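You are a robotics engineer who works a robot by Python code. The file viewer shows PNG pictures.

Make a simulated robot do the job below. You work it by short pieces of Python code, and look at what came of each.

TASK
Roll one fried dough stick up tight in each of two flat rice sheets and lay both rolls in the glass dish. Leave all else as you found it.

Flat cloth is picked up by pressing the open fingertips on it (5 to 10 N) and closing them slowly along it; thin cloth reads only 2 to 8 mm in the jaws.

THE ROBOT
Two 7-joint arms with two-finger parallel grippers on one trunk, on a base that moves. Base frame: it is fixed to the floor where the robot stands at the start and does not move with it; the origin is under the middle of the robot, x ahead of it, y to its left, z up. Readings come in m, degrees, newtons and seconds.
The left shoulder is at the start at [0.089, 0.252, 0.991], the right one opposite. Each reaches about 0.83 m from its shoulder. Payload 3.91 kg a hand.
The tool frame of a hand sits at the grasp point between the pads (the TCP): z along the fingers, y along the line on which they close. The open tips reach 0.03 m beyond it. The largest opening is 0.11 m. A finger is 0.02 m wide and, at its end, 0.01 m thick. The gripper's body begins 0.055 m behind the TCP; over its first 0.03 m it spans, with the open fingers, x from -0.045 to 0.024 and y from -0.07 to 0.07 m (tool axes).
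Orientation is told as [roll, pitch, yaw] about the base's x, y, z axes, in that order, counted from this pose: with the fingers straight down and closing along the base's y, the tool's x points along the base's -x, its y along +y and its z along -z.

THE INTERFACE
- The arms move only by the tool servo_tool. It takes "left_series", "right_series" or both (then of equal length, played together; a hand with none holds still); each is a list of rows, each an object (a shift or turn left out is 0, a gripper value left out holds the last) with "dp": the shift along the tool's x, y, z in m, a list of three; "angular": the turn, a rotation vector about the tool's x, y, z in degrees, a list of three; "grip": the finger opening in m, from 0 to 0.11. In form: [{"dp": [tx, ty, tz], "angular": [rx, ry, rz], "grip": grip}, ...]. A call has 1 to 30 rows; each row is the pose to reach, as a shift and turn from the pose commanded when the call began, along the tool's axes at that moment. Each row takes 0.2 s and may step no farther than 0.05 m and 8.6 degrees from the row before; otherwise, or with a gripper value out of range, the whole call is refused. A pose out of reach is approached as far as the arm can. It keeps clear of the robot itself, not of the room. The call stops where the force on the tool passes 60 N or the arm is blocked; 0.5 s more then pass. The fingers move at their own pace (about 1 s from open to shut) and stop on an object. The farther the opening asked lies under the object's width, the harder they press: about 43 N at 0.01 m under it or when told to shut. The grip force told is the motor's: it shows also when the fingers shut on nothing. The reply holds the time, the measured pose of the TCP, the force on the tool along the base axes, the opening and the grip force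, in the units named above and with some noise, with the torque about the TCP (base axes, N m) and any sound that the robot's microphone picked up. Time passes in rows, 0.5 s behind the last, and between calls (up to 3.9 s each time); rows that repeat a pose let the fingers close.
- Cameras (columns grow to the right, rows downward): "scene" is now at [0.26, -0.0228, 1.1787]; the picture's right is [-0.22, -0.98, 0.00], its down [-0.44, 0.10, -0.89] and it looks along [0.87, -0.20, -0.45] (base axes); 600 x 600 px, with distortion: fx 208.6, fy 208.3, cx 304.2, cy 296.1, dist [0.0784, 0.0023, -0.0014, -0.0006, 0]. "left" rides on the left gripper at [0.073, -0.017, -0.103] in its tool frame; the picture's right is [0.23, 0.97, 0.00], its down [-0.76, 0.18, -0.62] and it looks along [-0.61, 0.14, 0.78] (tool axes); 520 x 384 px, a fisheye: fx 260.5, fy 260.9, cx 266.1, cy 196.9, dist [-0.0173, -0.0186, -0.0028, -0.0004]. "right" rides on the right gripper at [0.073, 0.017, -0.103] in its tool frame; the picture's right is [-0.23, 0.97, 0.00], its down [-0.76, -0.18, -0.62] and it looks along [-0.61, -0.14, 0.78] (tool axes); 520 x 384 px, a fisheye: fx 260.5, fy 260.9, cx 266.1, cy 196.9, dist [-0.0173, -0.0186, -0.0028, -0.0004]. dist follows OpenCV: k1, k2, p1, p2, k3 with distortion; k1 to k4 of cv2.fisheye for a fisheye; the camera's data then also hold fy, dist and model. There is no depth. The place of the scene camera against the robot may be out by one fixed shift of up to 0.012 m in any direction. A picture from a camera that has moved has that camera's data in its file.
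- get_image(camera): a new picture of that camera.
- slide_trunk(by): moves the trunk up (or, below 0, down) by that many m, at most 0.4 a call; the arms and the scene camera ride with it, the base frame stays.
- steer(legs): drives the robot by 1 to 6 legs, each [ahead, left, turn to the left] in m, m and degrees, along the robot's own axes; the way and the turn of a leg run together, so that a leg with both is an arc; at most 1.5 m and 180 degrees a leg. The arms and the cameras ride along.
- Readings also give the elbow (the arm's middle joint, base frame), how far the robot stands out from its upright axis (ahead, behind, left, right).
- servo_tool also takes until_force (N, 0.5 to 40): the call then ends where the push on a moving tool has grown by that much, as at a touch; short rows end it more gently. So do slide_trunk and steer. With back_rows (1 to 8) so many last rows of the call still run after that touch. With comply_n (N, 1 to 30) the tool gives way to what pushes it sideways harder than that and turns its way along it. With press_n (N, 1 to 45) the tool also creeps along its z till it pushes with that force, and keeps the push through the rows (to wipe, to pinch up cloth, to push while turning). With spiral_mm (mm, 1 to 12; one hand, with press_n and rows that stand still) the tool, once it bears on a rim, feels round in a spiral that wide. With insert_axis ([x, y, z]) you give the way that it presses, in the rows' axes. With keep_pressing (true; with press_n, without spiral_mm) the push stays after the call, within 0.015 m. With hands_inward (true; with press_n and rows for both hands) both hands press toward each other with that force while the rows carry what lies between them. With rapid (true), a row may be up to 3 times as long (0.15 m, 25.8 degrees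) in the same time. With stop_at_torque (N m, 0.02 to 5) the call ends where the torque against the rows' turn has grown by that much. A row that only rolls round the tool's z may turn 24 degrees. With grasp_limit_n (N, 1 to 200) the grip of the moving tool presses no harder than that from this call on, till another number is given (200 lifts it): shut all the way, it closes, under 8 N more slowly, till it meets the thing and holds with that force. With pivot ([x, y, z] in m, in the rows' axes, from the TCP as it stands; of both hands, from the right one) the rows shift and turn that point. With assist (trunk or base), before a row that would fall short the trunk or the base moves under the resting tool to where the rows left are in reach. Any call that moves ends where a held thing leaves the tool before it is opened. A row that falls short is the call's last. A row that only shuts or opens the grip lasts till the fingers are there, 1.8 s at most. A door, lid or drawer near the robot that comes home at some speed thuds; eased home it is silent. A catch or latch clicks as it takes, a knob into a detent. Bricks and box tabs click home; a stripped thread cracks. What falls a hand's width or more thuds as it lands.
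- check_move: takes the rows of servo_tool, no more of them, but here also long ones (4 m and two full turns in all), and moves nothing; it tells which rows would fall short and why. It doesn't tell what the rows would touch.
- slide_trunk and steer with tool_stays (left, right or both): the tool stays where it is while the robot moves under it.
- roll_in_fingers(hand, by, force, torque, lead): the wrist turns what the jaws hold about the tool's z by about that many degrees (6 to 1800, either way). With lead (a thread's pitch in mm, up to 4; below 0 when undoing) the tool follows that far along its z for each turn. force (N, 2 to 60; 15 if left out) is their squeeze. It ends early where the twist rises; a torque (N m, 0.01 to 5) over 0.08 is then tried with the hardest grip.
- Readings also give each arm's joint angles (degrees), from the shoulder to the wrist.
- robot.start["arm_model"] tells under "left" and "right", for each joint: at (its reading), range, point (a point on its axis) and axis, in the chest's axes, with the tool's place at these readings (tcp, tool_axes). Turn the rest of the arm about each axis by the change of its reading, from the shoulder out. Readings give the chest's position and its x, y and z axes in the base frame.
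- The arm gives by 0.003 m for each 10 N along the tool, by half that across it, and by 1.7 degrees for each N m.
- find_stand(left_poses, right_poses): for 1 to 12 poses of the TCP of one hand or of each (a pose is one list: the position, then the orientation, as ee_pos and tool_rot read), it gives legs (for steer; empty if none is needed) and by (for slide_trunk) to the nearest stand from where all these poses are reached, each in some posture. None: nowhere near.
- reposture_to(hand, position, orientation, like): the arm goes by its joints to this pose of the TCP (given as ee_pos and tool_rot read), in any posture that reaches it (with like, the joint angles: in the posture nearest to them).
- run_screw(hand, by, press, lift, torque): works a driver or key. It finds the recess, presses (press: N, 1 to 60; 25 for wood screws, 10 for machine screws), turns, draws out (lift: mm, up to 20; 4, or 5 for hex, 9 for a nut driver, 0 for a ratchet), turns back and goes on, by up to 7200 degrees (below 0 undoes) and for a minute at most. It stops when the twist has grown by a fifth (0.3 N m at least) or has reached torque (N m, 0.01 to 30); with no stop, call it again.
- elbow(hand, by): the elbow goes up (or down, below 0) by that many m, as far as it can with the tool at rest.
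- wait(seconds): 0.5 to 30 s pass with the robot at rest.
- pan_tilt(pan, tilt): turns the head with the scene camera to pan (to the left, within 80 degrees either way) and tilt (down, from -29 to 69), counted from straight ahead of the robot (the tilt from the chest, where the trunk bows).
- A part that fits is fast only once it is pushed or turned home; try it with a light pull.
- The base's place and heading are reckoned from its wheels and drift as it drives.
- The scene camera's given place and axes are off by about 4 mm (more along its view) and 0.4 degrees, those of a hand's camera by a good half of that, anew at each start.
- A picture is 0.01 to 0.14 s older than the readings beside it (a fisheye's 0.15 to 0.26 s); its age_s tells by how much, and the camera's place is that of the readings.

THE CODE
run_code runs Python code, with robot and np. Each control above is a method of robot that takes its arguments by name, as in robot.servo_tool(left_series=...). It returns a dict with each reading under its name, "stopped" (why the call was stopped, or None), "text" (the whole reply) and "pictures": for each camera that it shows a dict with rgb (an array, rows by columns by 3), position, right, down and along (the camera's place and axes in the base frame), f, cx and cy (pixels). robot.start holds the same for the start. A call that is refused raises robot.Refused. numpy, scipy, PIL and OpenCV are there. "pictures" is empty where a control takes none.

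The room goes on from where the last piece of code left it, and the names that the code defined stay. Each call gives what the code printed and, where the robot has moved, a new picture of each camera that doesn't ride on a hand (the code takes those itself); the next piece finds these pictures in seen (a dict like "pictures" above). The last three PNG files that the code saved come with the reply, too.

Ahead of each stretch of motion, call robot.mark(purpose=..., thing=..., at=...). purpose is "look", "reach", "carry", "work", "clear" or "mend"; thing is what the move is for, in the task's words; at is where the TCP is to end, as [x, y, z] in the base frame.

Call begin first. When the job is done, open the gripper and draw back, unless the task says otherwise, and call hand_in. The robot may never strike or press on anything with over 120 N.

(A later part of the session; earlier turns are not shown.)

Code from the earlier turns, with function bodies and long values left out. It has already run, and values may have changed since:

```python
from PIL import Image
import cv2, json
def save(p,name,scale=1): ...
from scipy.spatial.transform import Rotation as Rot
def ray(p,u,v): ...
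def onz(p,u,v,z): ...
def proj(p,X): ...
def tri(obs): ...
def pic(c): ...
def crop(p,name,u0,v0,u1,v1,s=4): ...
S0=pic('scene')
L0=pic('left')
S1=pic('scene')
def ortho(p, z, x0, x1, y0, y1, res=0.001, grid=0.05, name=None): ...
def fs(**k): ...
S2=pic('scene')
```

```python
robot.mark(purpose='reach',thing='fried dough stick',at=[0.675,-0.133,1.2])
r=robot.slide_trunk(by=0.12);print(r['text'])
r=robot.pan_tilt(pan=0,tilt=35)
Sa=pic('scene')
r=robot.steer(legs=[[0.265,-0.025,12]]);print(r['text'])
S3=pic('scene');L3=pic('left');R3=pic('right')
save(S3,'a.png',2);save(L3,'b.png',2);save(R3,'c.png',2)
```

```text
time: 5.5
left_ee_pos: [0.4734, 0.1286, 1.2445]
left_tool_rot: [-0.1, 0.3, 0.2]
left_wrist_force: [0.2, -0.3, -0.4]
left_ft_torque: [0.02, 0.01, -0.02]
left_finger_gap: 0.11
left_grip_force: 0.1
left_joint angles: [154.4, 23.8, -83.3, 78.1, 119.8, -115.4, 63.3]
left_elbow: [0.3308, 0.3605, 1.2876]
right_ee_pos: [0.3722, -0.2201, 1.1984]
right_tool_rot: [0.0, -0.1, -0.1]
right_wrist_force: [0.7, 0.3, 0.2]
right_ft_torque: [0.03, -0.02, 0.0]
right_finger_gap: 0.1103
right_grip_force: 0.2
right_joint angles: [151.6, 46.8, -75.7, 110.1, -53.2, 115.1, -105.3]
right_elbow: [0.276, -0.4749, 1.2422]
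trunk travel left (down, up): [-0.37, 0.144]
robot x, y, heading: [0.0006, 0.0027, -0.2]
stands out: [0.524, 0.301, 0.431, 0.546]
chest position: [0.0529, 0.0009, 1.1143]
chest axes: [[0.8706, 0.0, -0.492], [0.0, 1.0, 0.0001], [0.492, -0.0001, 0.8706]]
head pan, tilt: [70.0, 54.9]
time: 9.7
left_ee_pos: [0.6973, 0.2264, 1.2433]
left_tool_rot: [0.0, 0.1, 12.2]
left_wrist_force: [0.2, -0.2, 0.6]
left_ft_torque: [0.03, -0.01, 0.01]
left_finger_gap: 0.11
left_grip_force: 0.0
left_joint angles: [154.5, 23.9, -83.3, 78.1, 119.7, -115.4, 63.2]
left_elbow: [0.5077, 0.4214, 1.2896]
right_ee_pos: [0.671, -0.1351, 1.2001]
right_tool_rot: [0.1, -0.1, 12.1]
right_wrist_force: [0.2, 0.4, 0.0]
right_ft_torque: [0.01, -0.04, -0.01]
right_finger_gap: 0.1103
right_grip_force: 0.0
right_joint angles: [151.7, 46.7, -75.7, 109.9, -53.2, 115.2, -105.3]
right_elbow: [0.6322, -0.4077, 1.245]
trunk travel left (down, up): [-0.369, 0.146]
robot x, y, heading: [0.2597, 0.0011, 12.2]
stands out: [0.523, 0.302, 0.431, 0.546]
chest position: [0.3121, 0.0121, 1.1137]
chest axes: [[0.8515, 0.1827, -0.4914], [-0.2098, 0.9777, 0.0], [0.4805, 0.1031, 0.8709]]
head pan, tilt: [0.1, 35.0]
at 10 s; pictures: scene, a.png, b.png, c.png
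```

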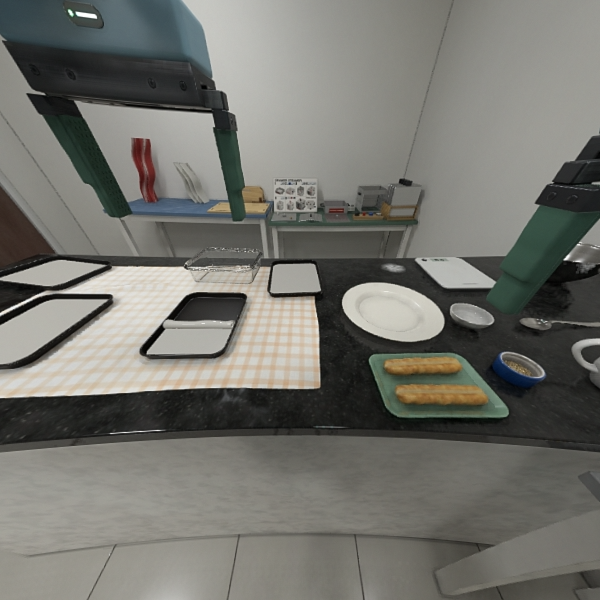

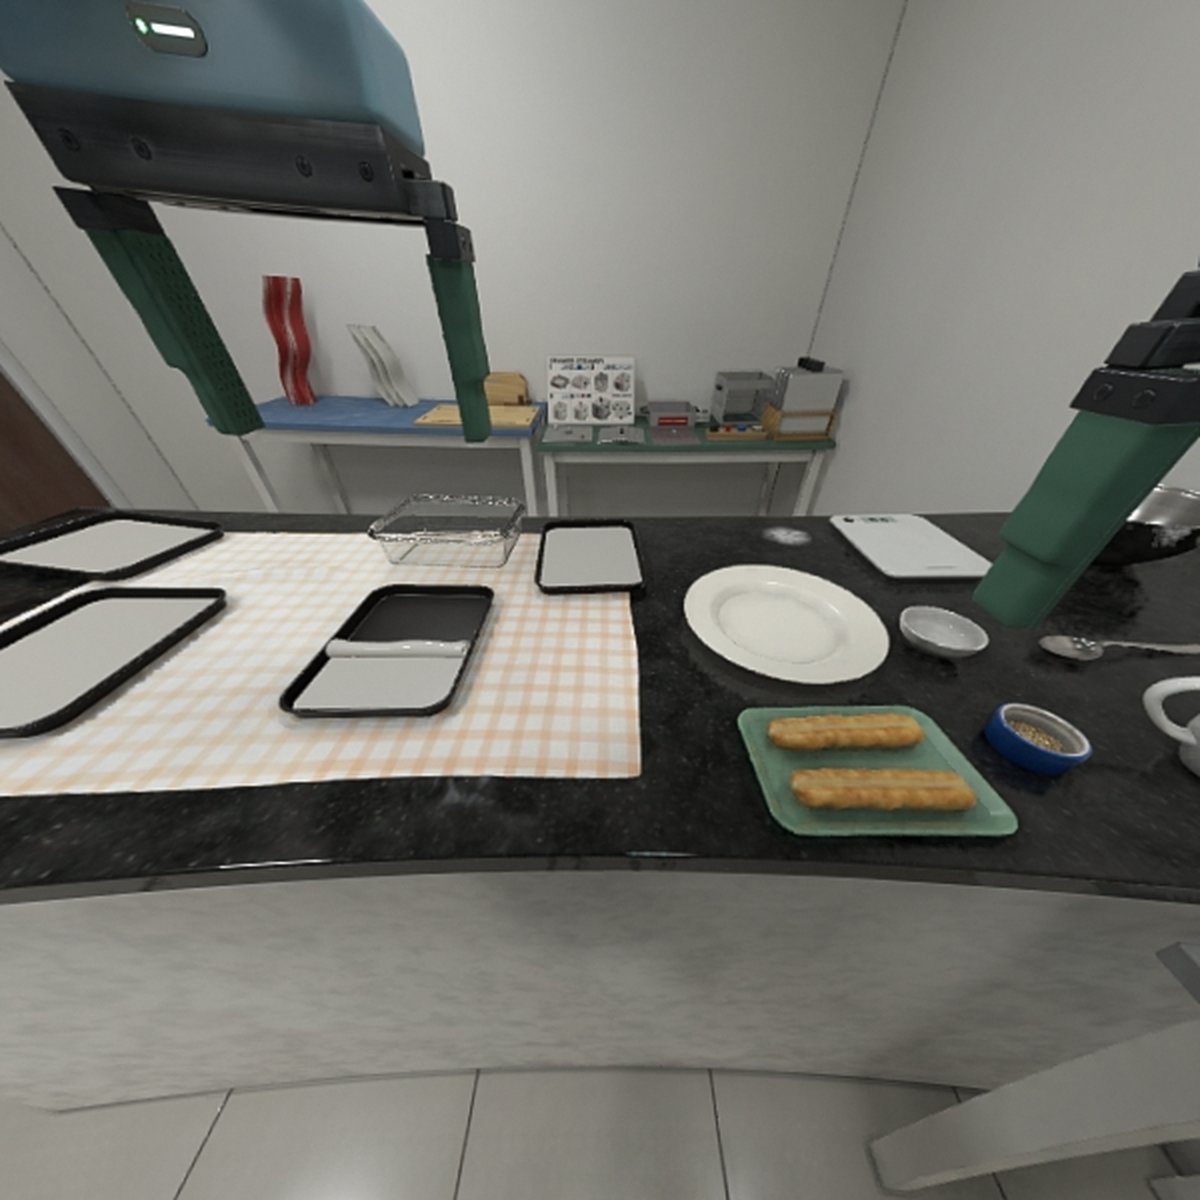

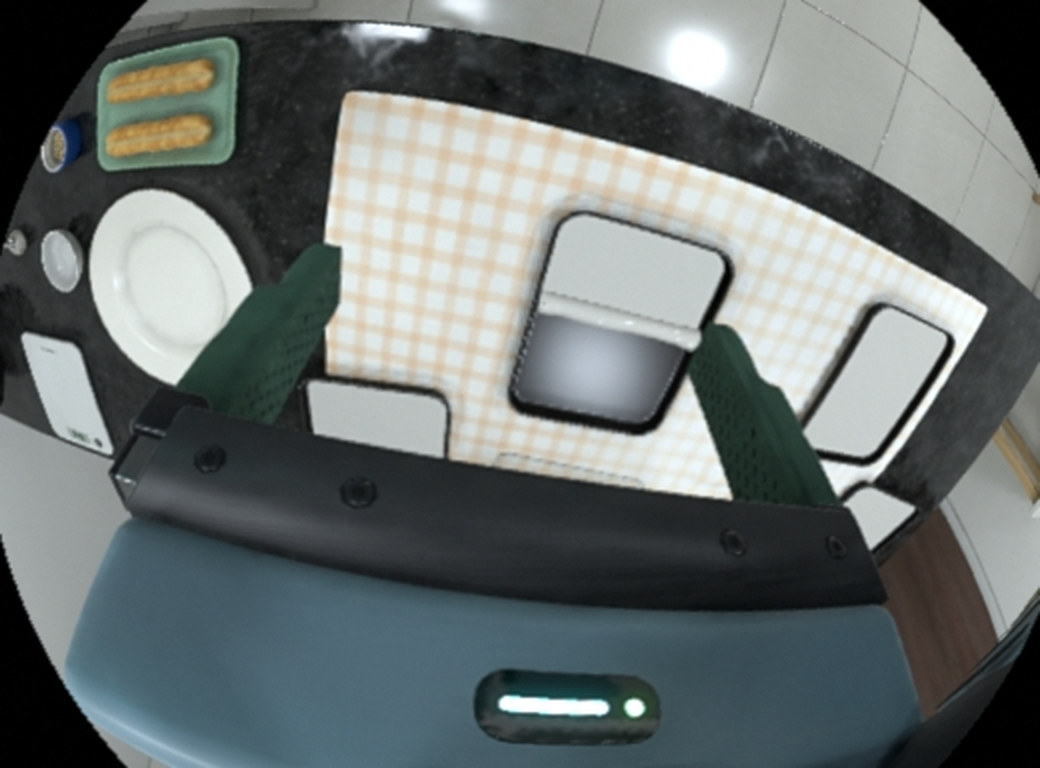

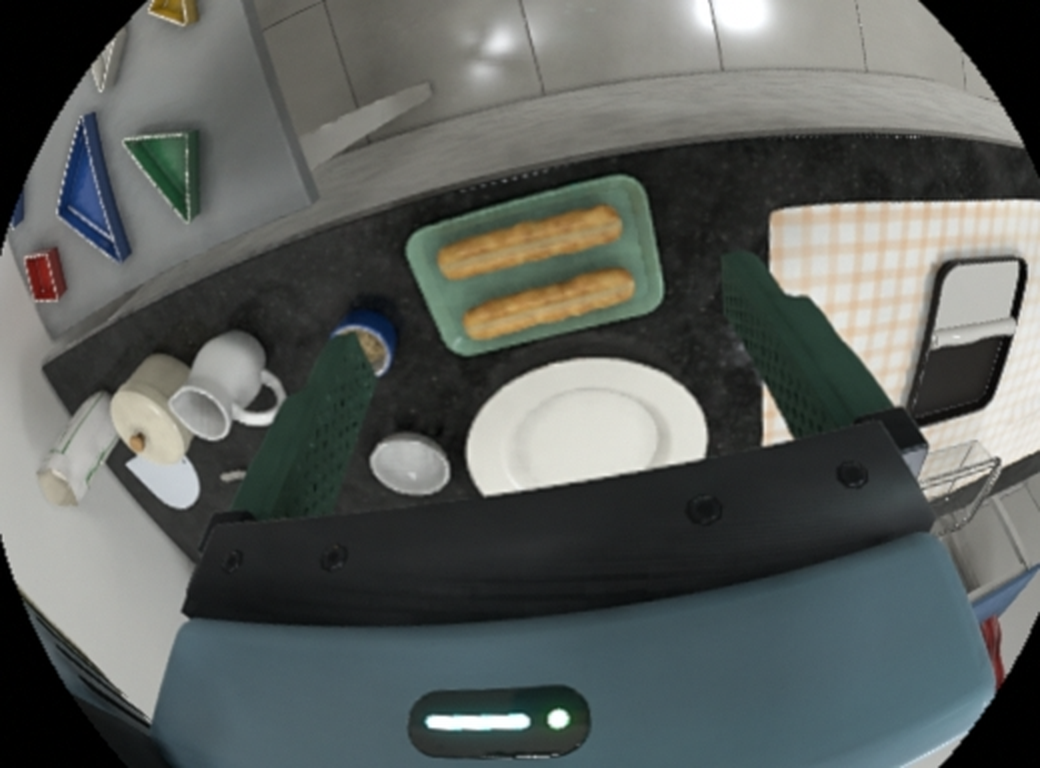

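```python
crop(R3,'a.png',195,75,345,190,8)
crop(S3,'b.png',360,340,520,430,8)
crop(L3,'c.png',240,90,380,230,8)
print('cloth corner',tri([(S3,641/2,777/2),(L3,345/2,92/2),(R3,770/2,212/2)]))
```

```text
cloth corner (array([0.72187563, 0.06469331, 0.8999624 ]), [2.286180702991536, 1.814071739020756, 1.214464419678901])
at 10 s; pictures: a.png, b.png, c.png
```

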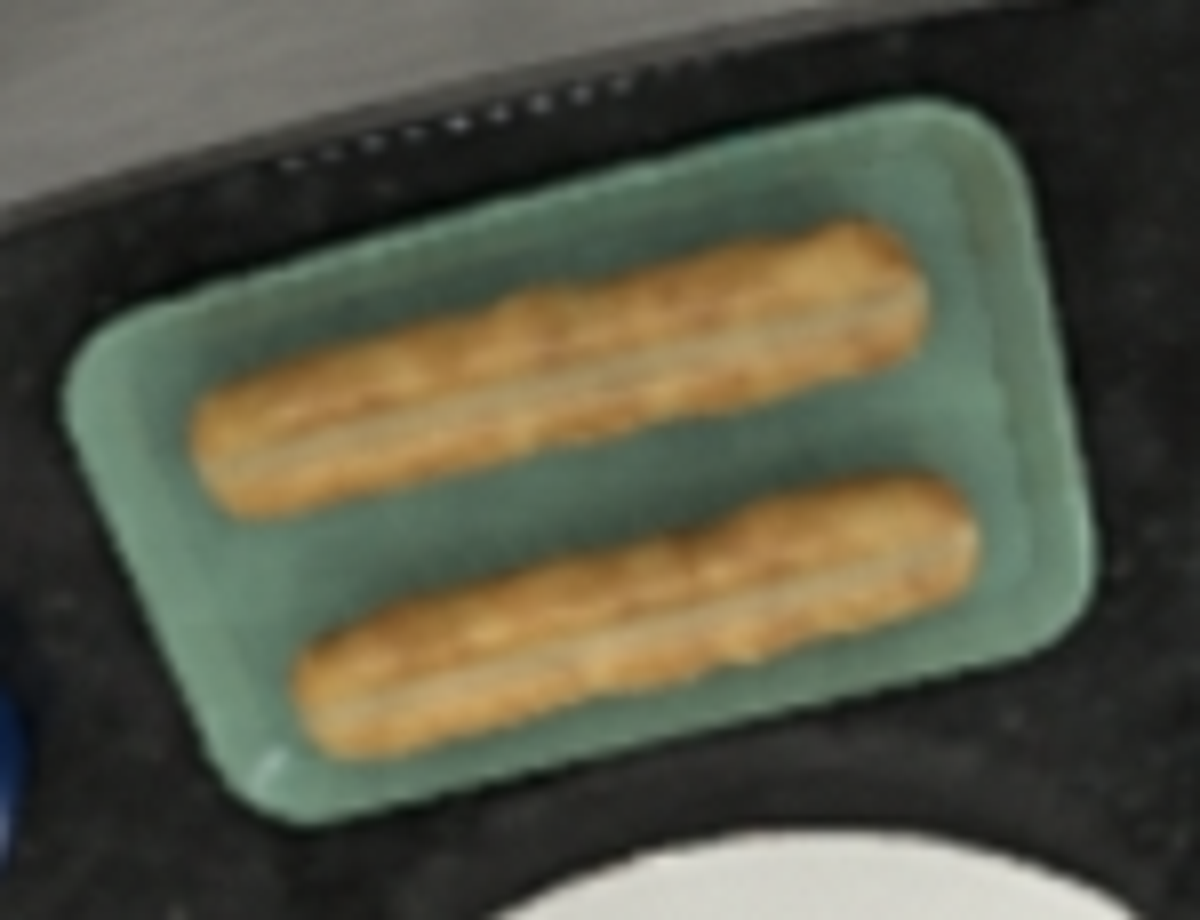

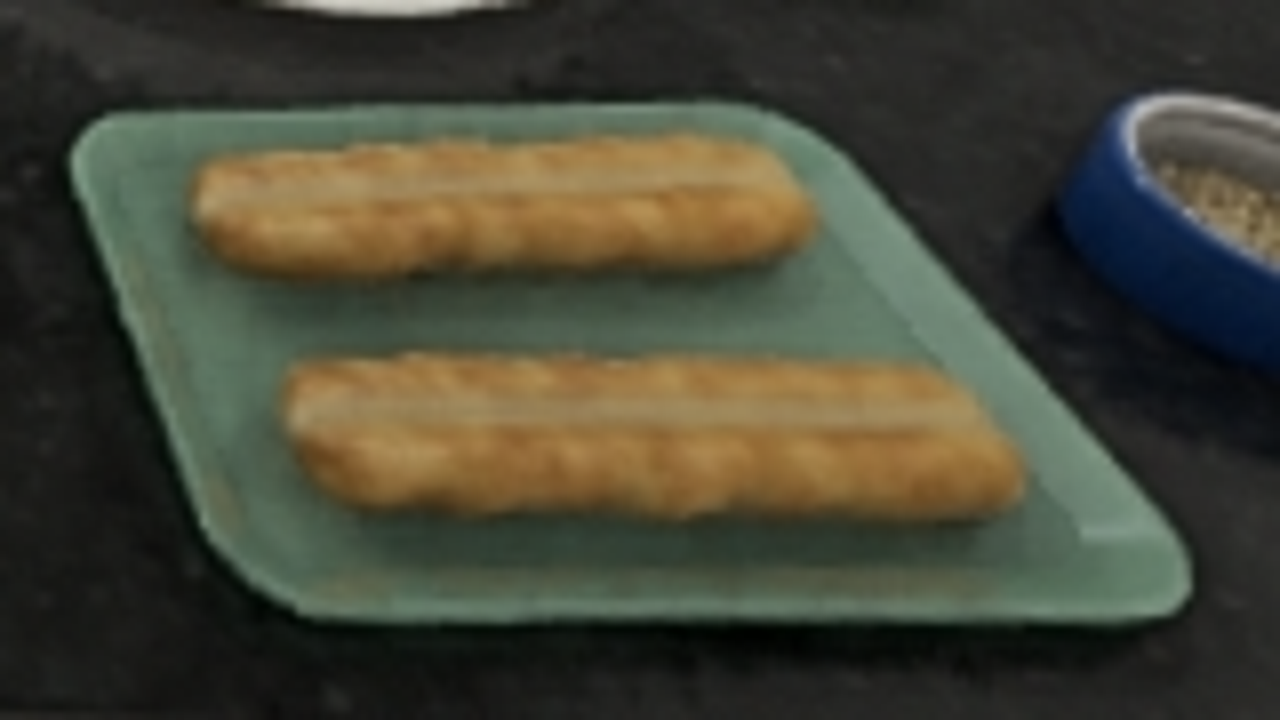

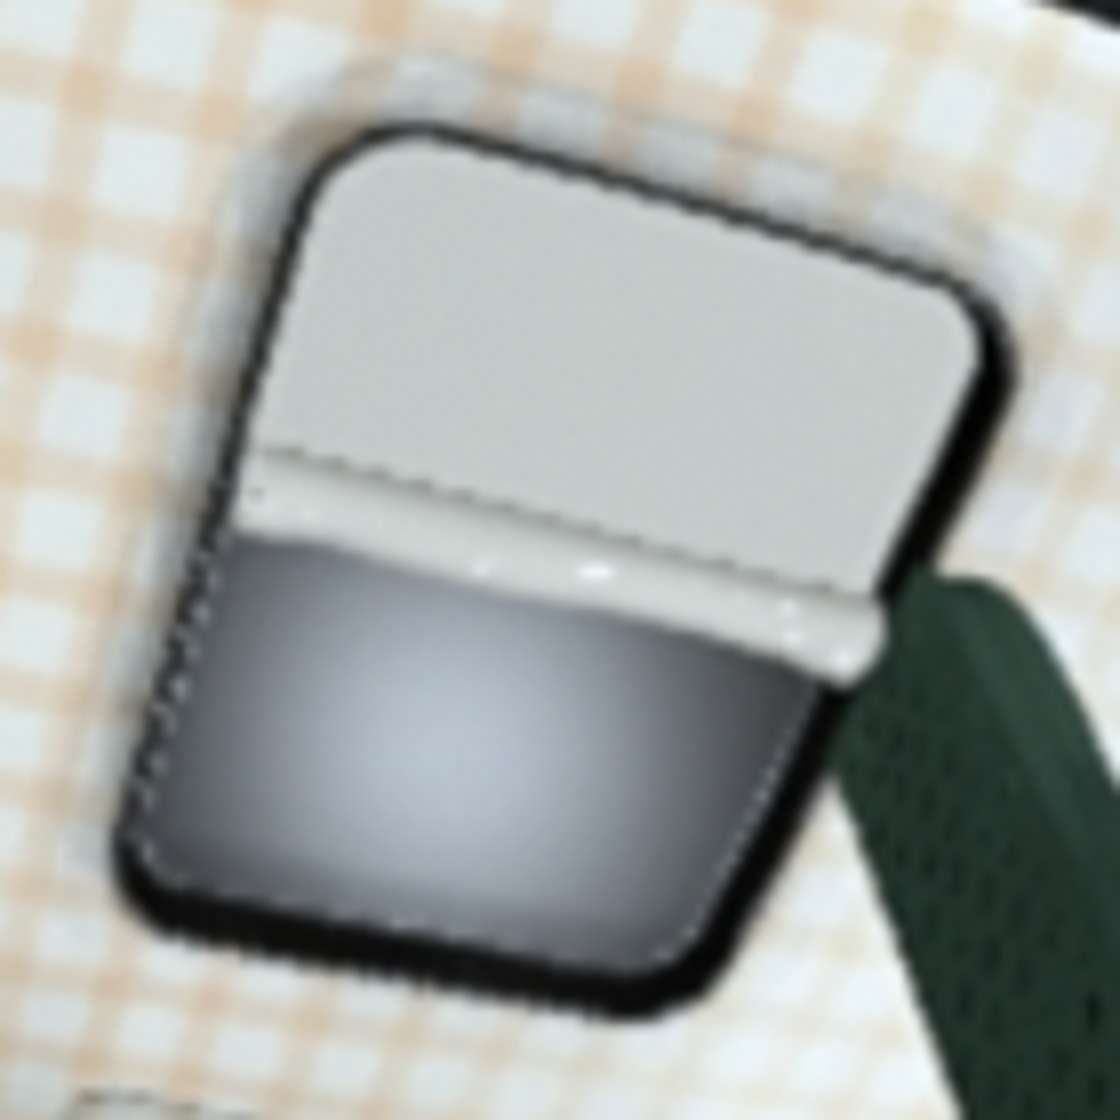

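```python
TH=np.radians(12.2)
U=np.array([np.cos(TH),np.sin(TH),0]);V=np.array([-np.sin(TH),np.cos(TH),0]);Z=np.array([0,0,1.])
def W(u,v,z): return u*U+v*V+z*Z
def C(X): X=np.array(X,float); return np.round(np.array([X@U,X@V,X@Z]).T,4)
def orthoC(p,z,u0,u1,v0,v1,res=0.001,grid=0.05,name=None):
    xs=np.arange(u1,u0,-res);ys=np.arange(v1,v0,-res)
    X,Y=np.meshgrid(xs,ys,indexing='ij')
    P=X.ravel()[:,None]*U+Y.ravel()[:,None]*V+z*Z
    uv=proj(p,P)
    if p.get('model')!='fisheye':
        bad=((P-p['position'])@p['along'])<0.02; uv[bad]=-1
    m=uv.reshape(X.shape+(2,)).astype(np.float32)
    im=np.ascontiguousarray(cv2.remap(np.asarray(p['rgb']).astype(np.uint8),m[...,0],m[...,1],cv2.INTER_CUBIC))
    if grid:
        for x in np.arange(np.ceil(u0/grid)*grid,u1,grid):
            r_=int(round((u1-x)/res));cv2.putText(im,'%.2f'%x,(2,r_+4),0,0.4,(255,0,0),1)
            for y in np.arange(np.ceil(v0/grid)*grid,v1,grid):
                c=int(round((v1-y)/res));cv2.drawMarker(im,(c,r_),(255,0,0),cv2.MARKER_CROSS,5,1)
        for y in np.arange(np.ceil(v0/grid)*grid,v1,grid):
            c=int(round((v1-y)/res));cv2.putText(im,'%.2f'%y,(c-15,12),0,0.4,(255,0,0),1)
    if name: Image.fromarray(im).save(name)
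    return im
def cR(x,y): return (R3,195+x/8-0.5,75+y/8-0.5)
def cS(x,y): return (S3,360+x/8-0.5,340+y/8-0.5)
for n,o in dict(nearL=[cR(928,295),cS(285,425),(L3,214/2,72/2)],nearR=[cR(200,470),cS(1005,440),(L3,107/2,93/2)],farL=[cR(978,545),cS(193,215),(L3,212/2,129/2)],farR=[cR(305,715),cS(805,190),(L3,107/2,146/2)]).items():
    X,e=tri(o);print(n,C(X),np.round(e,1)); X,e=tri(o[::2]);print('  hands',C(X),np.round(e,1))
orthoC(S3,0.905,0.6,1.35,-0.5,1.0,0.00115,0.05,'a.png')
orthoC(L3,0.905,0.6,1.35,-0.5,1.0,0.00115,0.05,'b.png')
orthoC(R3,0.905,0.6,1.35,-1.0,0.5,0.00115,0.05,'c.png');
```

```text
nearL [ 0.702  -0.2221  0.916 ] [1.7 1.2 0.6]
  hands [ 0.7021 -0.2221  0.9187] [1.1 0.9]
nearR [ 0.7072 -0.3749  0.9153] [1.5 3.  1.1]
  hands [ 0.7081 -0.3723  0.9189] [0.5 0.4]
farL [ 0.759  -0.2201  0.9147] [2.  1.2 0.7]
  hands [ 0.7589 -0.22    0.9178] [1.3 1.2]
farR [ 0.7687 -0.3705  0.9175] [1.1 2.  0.8]
  hands [ 0.7693 -0.3686  0.919 ] [0.4 0.4]
at 10 s; pictures: a.png, b.png, c.png
```

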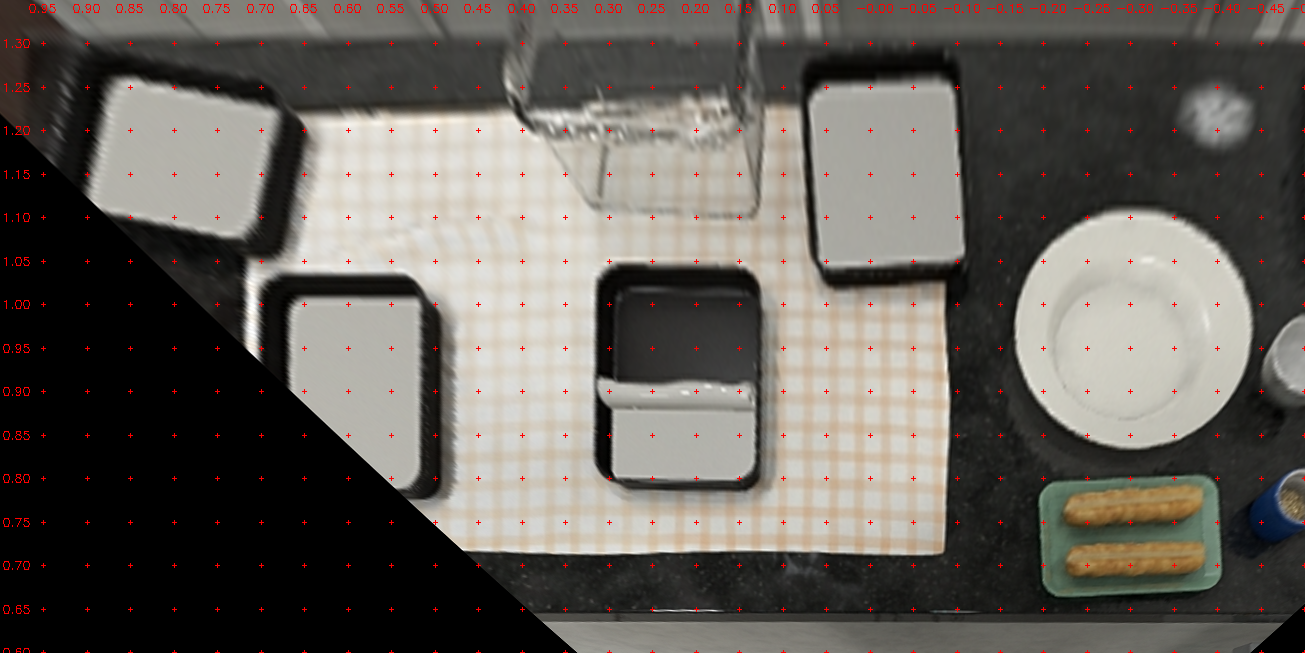

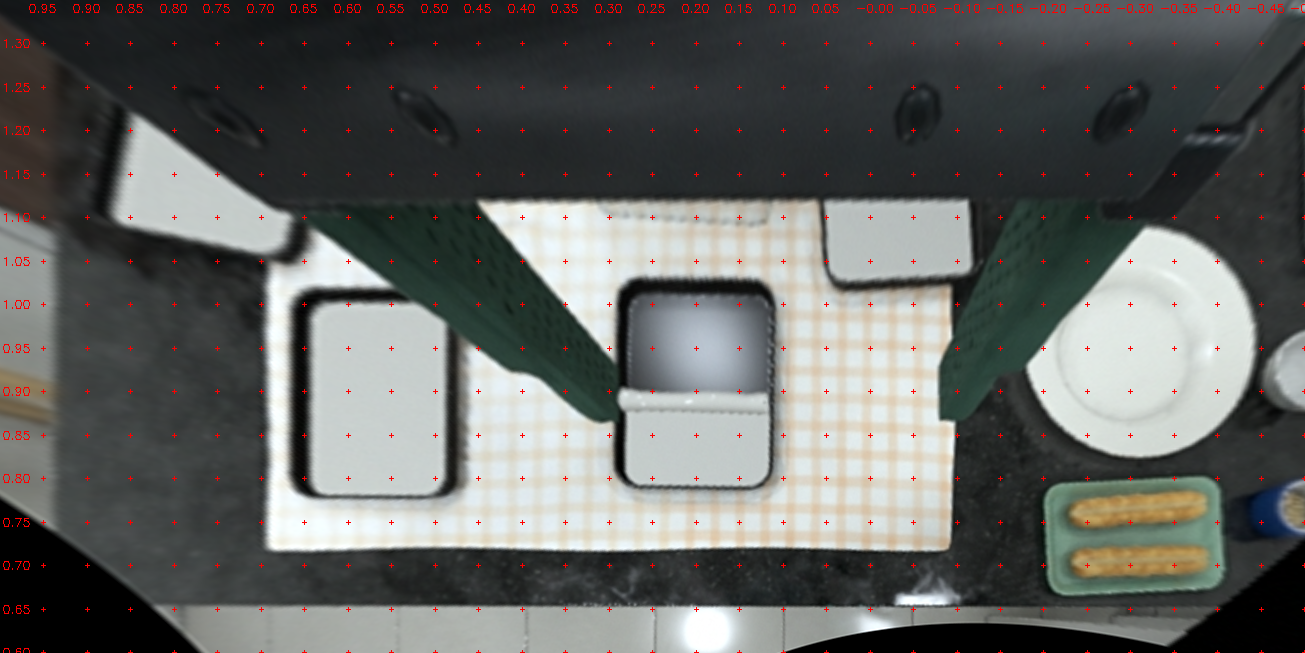

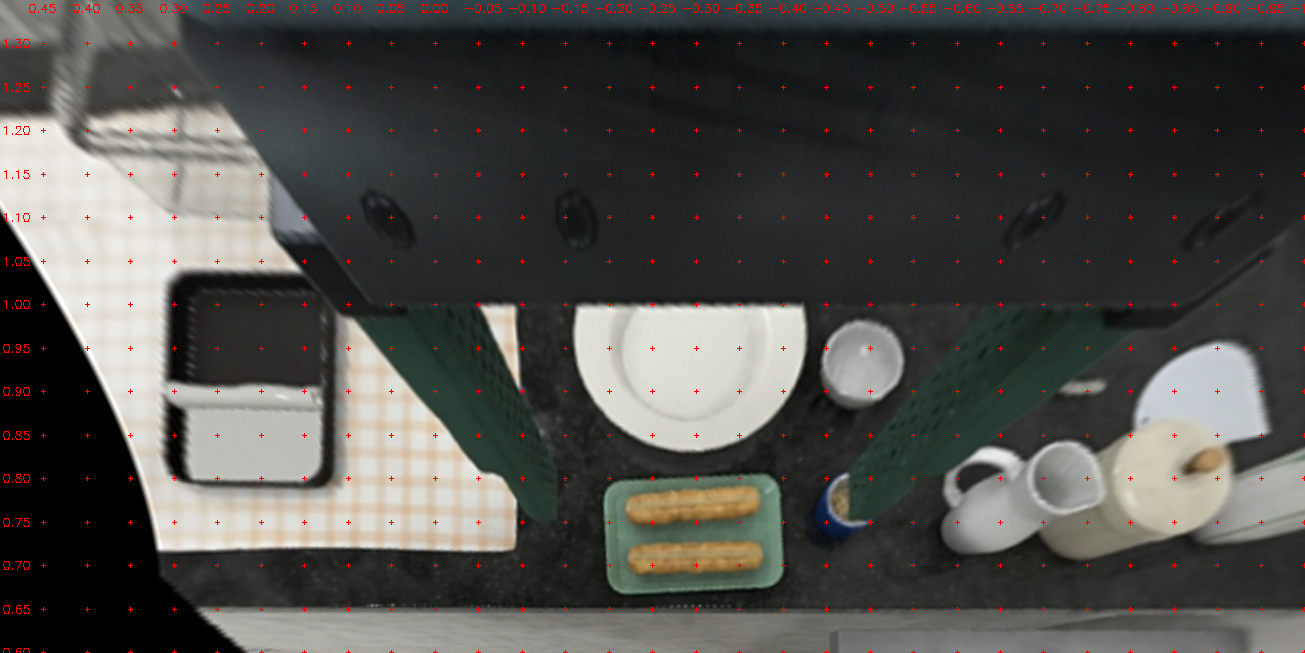

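```python
from scipy.spatial.transform import Slerp
from scipy.optimize import least_squares
RD=np.diag([-1.,1,-1])
def rpy2R(a): return Rot.from_euler('xyz',a,degrees=True).as_matrix()@RD
def R2rpy(R): return Rot.from_matrix(R@RD.T).as_euler('xyz',degrees=True)
def rot(ax,deg): return Rot.from_rotvec(np.array(ax,float)/np.linalg.norm(ax)*np.radians(deg)).as_matrix()
def Ryaw(y): return rot(Z,y+np.degrees(TH))@RD   # yaw counted from the counter normal
ST={'r':r}
def pose(h):
    r=ST['r'];return np.array(r[h+'_ee_pos']),rpy2R(r[h+'_tool_rot'])
def show(r,hs=('right',)):
    s='t %.1f stop=%s'%(r['time'],r['stopped'])
    for h in hs:
        s+='\n %s uvz %s rot %s F(uvz) %s T %s gap %s gf %s q %s'%(h,C(r[h+'_ee_pos']),r[h+'_tool_rot'],np.round(C(r[h+'_wrist_force']),1),np.round(C(r[h+'_ft_torque']),2),r[h+'_finger_gap'],r[h+'_grip_force'],r[h+'_joint angles'])
    known=('time','left_','right_','trunk travel','robot x','stands out','chest ','head pan')
    for l in r['text'].split('\n'):
        if not l.startswith(known): s+='\n  | '+l
    print(s)
def mkrows(p0,R0_,poses):
    rows=[]
    for q in poses:
        p,R=q[0],q[1]
        d={'dp':(R0_.T@(p-p0)).tolist(),'angular':np.degrees(Rot.from_matrix(R0_.T@R).as_rotvec()).tolist()}
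        if len(q)>2 and q[2] is not None: d['grip']=float(q[2])
        rows.append(d)
    return rows
def path(p0,R0_,wps,step=0.035,astep=7.0,n=None,ease=True,smooth=True):
    # wps: list of (p,R,grip); flowing path through them
    P=[p0]+[w[0] for w in wps];Rs=[R0_]+[w[1] for w in wps]
    L=[max(np.linalg.norm(P[i+1]-P[i])/step,np.degrees(Rot.from_matrix(Rs[i].T@Rs[i+1]).magnitude())/astep,1e-3) for i in range(len(wps))]
    s=np.r_[0,np.cumsum(L)]
    N=n or max(1,int(np.ceil(s[-1]*(1.15 if ease else 1))))
    t=np.arange(1,N+1)/N
    if ease: t=t-0.35*np.sin(2*np.pi*t)/(2*np.pi)
    t=np.clip(t*s[-1],0,s[-1])
    from scipy.interpolate import PchipInterpolator
    if smooth and len(P)>2: pp=W3(PchipInterpolator(s,np.array([[x@U,x@V,x@Z] for x in P]))(t))
    else: pp=np.stack([np.interp(t,s,np.array(P)[:,k]) for k in range(3)],1)
    rr=Slerp(s,Rot.from_matrix(np.array(Rs)))(t).as_matrix()
    out=[]
    for k in range(N):
        i=min(np.searchsorted(s,t[k]-1e-9)-1,len(wps)-1);i=max(i,0)
        out.append((pp[k],rr[k],wps[i][2] if len(wps[i])>2 else None))
    return out
def W3(A): return A[:,0:1]*U+A[:,1:2]*V+A[:,2:3]*Z
def go(h,wps,step=0.035,astep=7.0,n=None,ease=True,hold=0,quiet=False,**kw):
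    p0,R0_=pose(h)
    ps=path(p0,R0_,wps,step,astep,n,ease);ps+=[ps[-1]]*hold
    r=robot.servo_tool(**{h+'_series':mkrows(p0,R0_,ps)},**kw);ST['r']=r
    if not quiet: show(r,(h,))
    return r
def chk(h,wps,**k):
    p0,R0_=pose(h)
    r=robot.check_move(**{h+'_series':mkrows(p0,R0_,path(p0,R0_,wps,**k))});print(r['text'])
AM=robot.start['arm_model']
def fk(h,q,full=False):
    m=AM[h];R=np.eye(3);t=np.zeros(3);pts=[]
    for i in range(7):
        a=np.array(m['axis'][i]);c=np.array(m['point'][i]);Ri=rot(a,q[i]-m['at'][i])
        pts.append(R@c+t)
        t=R@(c-Ri@c)+t;R=R@Ri
    p=R@np.array(m['tcp'])+t;Rt=R@np.array(m['tool_axes']).T
    return (p,Rt,pts) if full else (p,Rt)
def chest(r=None):
    r=r or ST['r'];return np.array(r['chest position']),np.array(r['chest axes']).T
for h in ('left','right'):
    p,R=fk(h,ST['r'][h+'_joint angles']);cp,cR_=chest();print(cp+cR_@p,R2rpy(cR_@R),ST['r'][h+'_ee_pos'])
def ik(h,p,R,q0,ch=None,w=0.0005):
    cp,cR_=ch or chest();pl=cR_.T@(p-cp);Rl=cR_.T@R
    lo,hi=np.array(AM[h]['range']).T;q0=np.clip(q0,lo+1.01,hi-1.01)
    def f(q):
        a,b=fk(h,q);return np.r_[(a-pl)*10,Rot.from_matrix(Rl.T@b).as_rotvec()*2,(q-q0)*w*0.1]
    s=least_squares(f,q0,bounds=(lo+1,hi-1),x_scale=30.)
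    e=f(s.x);return s.x,np.linalg.norm(e[:3])/10,np.degrees(np.linalg.norm(e[3:6])/2)
for y in (90,-90):
    print(y);chk('right',[(W(0.705,-0.297,1.03),Ryaw(y+2.3),0.046),(W(0.705,-0.297,0.942),Ryaw(y+2.3))])
    q=np.array(ST['r']['right_joint angles'])
    for p,R,g in path(*pose('right'),[(W(0.705,-0.297,1.03),Ryaw(y+2.3),0.046),(W(0.705,-0.297,0.942),Ryaw(y+2.3))]):
        q,e1,e2=ik('right',p,R,q)
    print(np.round(q),e1,e2)
print(C(ST['r']['chest position']))
```

```text
[0.69608668 0.22722858 1.24330334] [ 0.0191347   0.105707   12.30296795] [0.6973, 0.2264, 1.2433]
[ 0.6704209  -0.13602276  1.20040841] [-0.03280164 -0.10030413 12.03155162] [0.671, -0.1351, 1.2001]
90
right hand would fall short: row 11, 12, 13, 14, 15, 16, 17, 18, 19 (row 11: joint 6, 7 at its end (1 is at the shoulder); short by 0.019 m and 7.0 degrees; another posture of the arm reaches the last pose; with assist the robot looks for a place from which the rows are in reach)
[ 167.   34. -146.  134.  -97.   51. -171.] 0.03991785096363947 21.124829818196137
-90
every row is in reach
[ 136.   53. -105.  118.  -82.   84.  -29.] 2.0975260693371834e-08 7.778308770426254e-06
[ 0.3076 -0.0541  1.1137]
at 10 s; pictures: scene
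```

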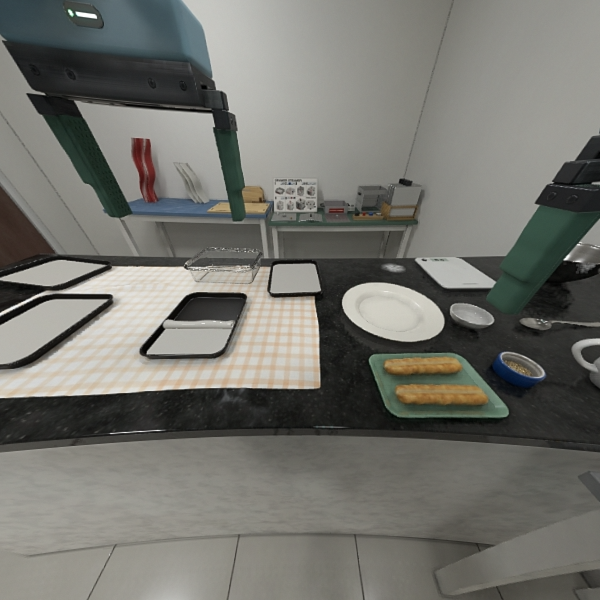

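```python
robot.mark(purpose='reach',thing='fried dough stick',at=W(0.705,-0.297,0.94).tolist())
go('right',[(W(0.705,-0.297,0.995),Ryaw(-87.7),0.048)])
R4=pic('right');S4=pic('scene');L4=pic('left')
save(R4,'a.png',2)
orthoC(R4,0.918,0.62,0.85,-0.45,-0.15,0.0003,0.01,'b.png');
```

```text
t 13.1 stop=None
 right uvz [ 0.7064 -0.2989  0.9933] rot [-0.2, -0.3, -75.6] F(uvz) [ 0.1 -0.3  0.5] T [-0.04 -0.01 -0.03] gap 0.0478 gf 0.1 q [138.3, 53.4, -98.5, 116.4, -77.0, 91.4, -30.0]
  | right joints allow a turn about the tool's z of: [200.0, -140.0]
at 13 s; pictures: scene, a.png, b.png
```

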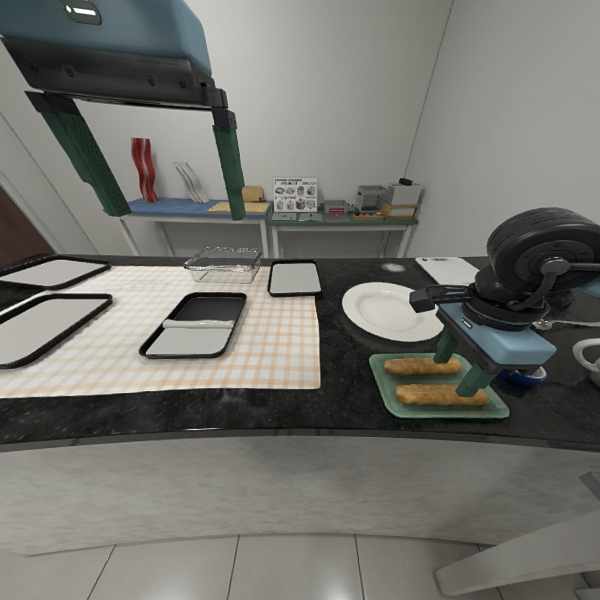

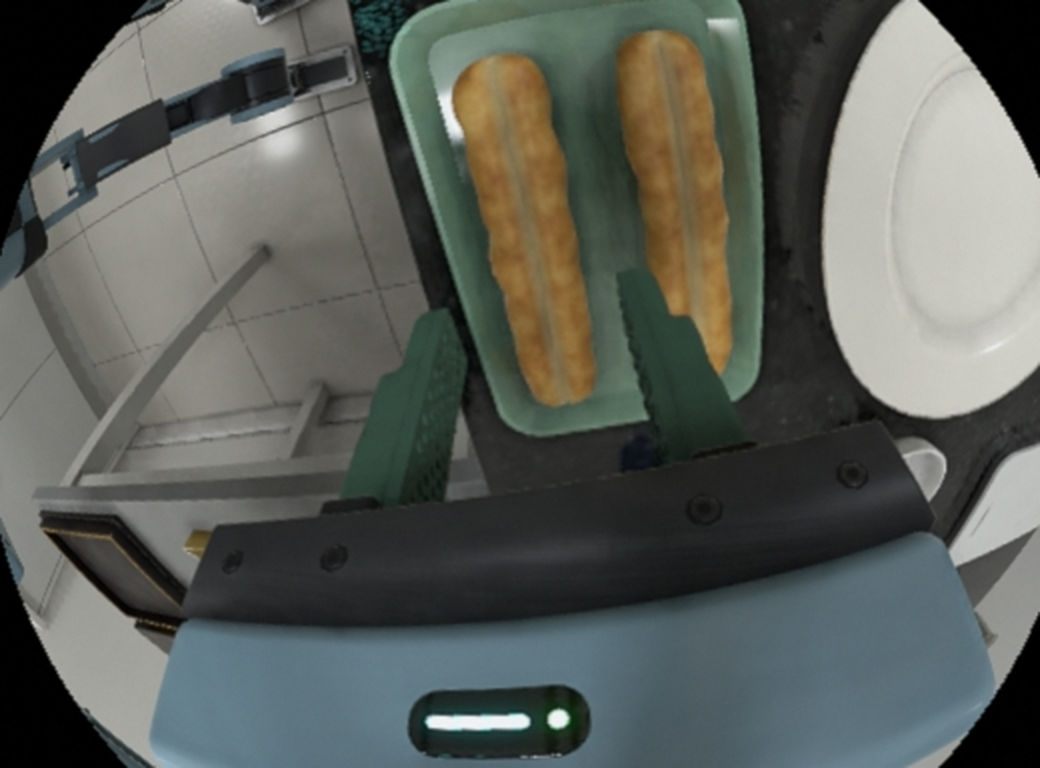

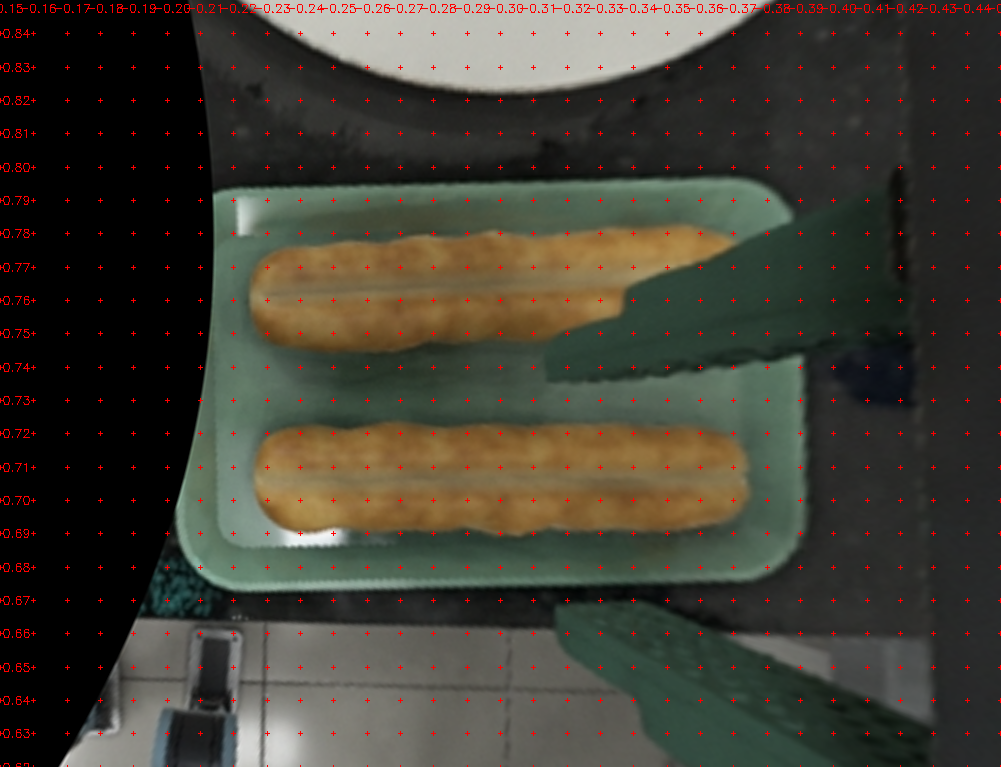

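```python
print('nearL',[ (C(X),e) for X,e in [tri([cR(928,295),(R4,497/2,56/2)])]])
print('nearR',[ (C(X),e) for X,e in [tri([cR(205,470),(R4,566/2,402/2)])]])
print('farL',[ (C(X),e) for X,e in [tri([cR(978,545),(R4,657/2,32/2)])]])
for z in (0.90,0.91):
    a=orthoC(R3,z,0.64,0.82,-0.42,-0.18,0.0004,0.02);b=orthoC(R4,z,0.64,0.82,-0.42,-0.18,0.0004,0.02)
    Image.fromarray(np.hstack([a,b])).save('z%d.png'%(z*100))
```

```text
nearL [(array([ 0.7076, -0.2243,  0.9106]), [1.5598799420384761, 3.4690169838426823])]
nearR [(array([ 0.7072, -0.3707,  0.9208]), [0.25607319050334615, 0.47449792131782165])]
farL [(array([ 0.7601, -0.2234,  0.9215]), [1.4976839407256182, 3.726824165125825])]
at 13 s; pictures: z90.png, z91.png
```

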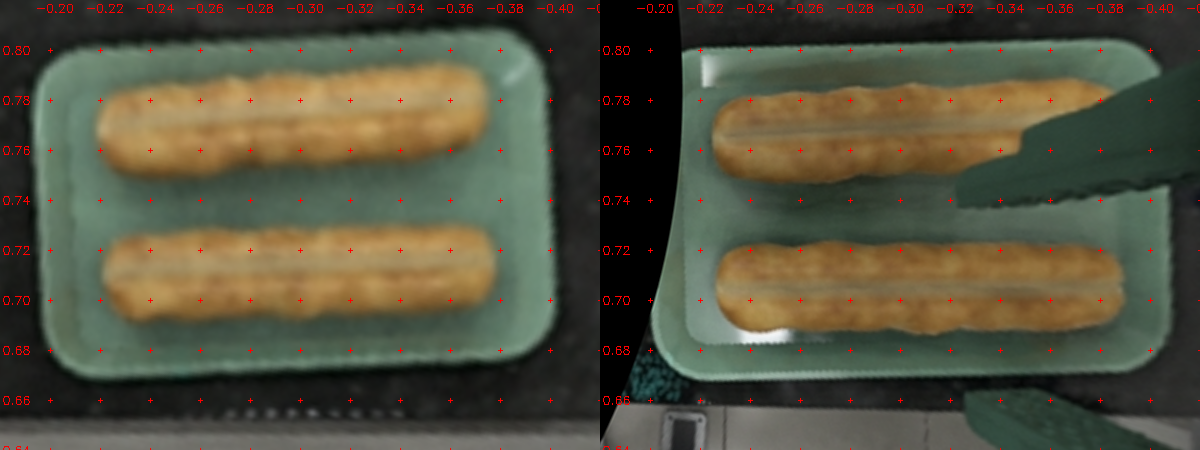

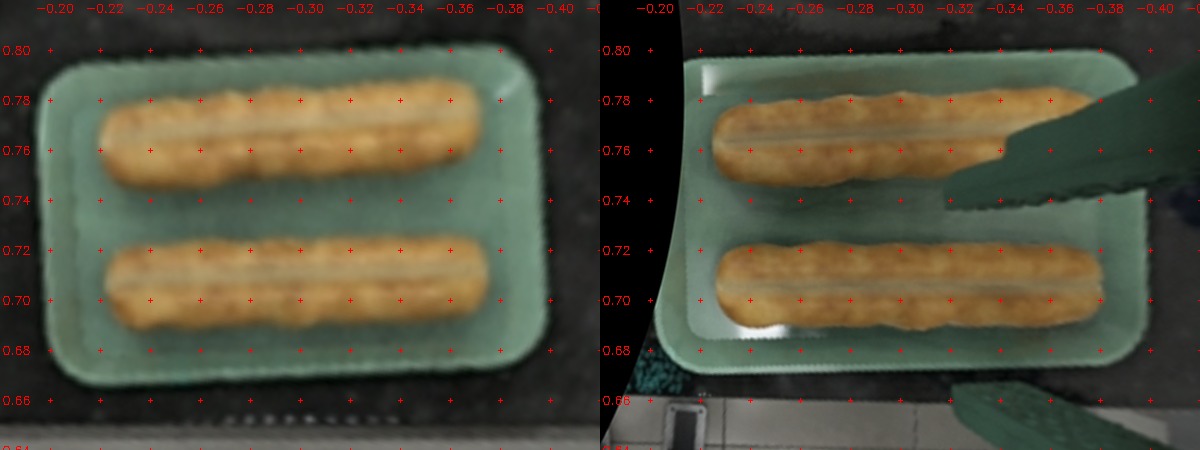

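```python
robot.mark(purpose='reach',thing='fried dough stick',at=W(0.7062,-0.299,0.942).tolist())
go('right',[(W(0.7062,-0.299,0.942),Ryaw(-89.3),0.044)],step=0.014)
R5=pic('right')
r=robot.servo_tool(right_series=[{'grip':0.0}],grasp_limit_n=8);ST['r']=r;show(r)
R6=pic('right');save(R5,'a.png',2);save(R6,'b.png',2)
```

```text
t 14.6 stop=None
 right uvz [ 0.705  -0.2992  0.9428] rot [0.3, 0.3, -77.1] F(uvz) [-0.  -0.5  1.1] T [ 0.05 -0.    0.  ] gap 0.0438 gf 0.1 q [132.8, 54.4, -100.5, 118.6, -83.3, 86.2, -27.5]
  | right joints allow a turn about the tool's z of: [200.0, -140.0]
t 15.7 stop=None
 right uvz [ 0.705  -0.299   0.9427] rot [0.3, 0.3, -77.1] F(uvz) [-0.   0.8 -0.1] T [-0.02  0.05  0.  ] gap 0.0326 gf 8.5 q [132.7, 54.4, -100.5, 118.6, -83.3, 86.2, -27.5]
  | right joints allow a turn about the tool's z of: [200.0, -140.0]
at 16 s; pictures: scene, a.png, b.png
```

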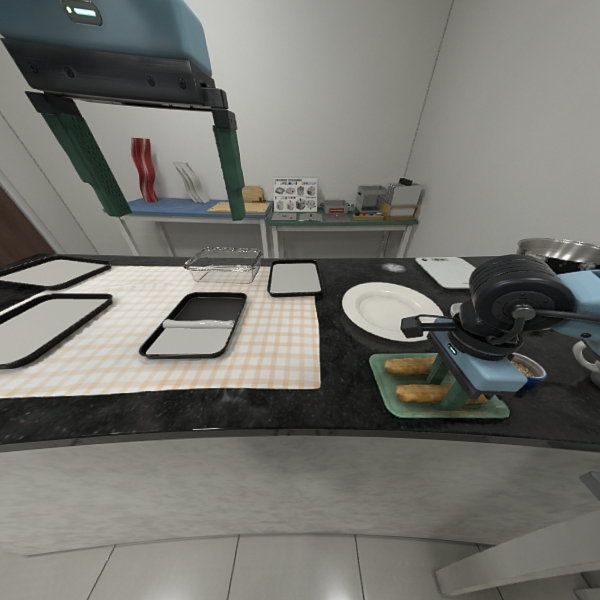

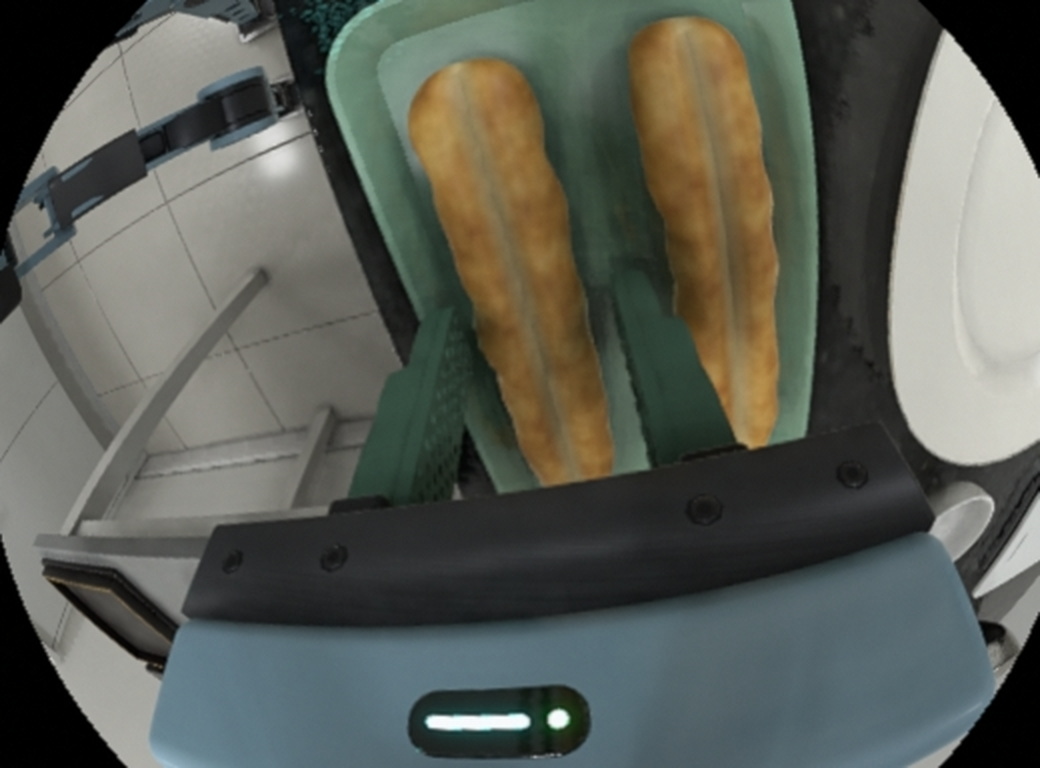

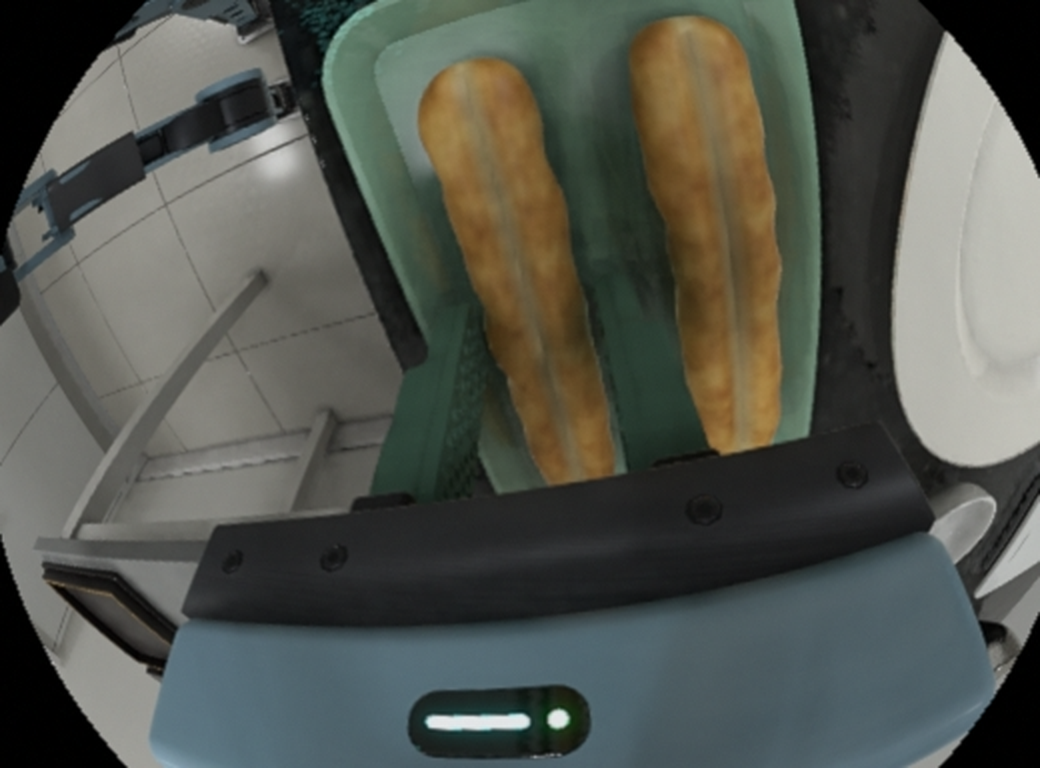

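```python
robot.mark(purpose='carry',thing='fried dough stick',at=W(0.76,-0.27,1.06).tolist())
go('right',[(W(0.707,-0.299,0.985),Ryaw(-89.5)),(W(0.76,-0.27,1.06),Ryaw(-90))],step=0.025)
R7=pic('right');save(R7,'a.png',2)
orthoC(R4,0.05,-0.2,0.8,-0.7,0.5,0.0012,0.1,'b.png');
print(C(onz(R4,357/2,65/2,0.0)),C(onz(R4,357/2,65/2,0.05)),C(onz(R4,357/2,65/2,0.1)))
print(tri([(R4,357/2,62/2),(R5,296/2,97/2)]))
```

```text
t 17.7 stop=None
 right uvz [ 0.7594 -0.269   1.0637] rot [0.0, -0.2, -77.6] F(uvz) [ 0.3 -0.9  0.3] T [0.   0.   0.02] gap 0.0282 gf 7.4 q [142.3, 42.3, -95.2, 99.4, -71.7, 97.5, -32.8]
  | right joints allow a turn about the tool's z of: [210.0, -140.0]
[ 0.3626 -0.17    0.    ] [ 0.3789 -0.1726  0.05  ] [ 0.3952 -0.1751  0.1   ]
(array([ 0.69449059, -0.07264562,  0.91994705]), [3.0055106573741224, 4.022460422354818])
at 18 s; pictures: scene, a.png, b.png
```

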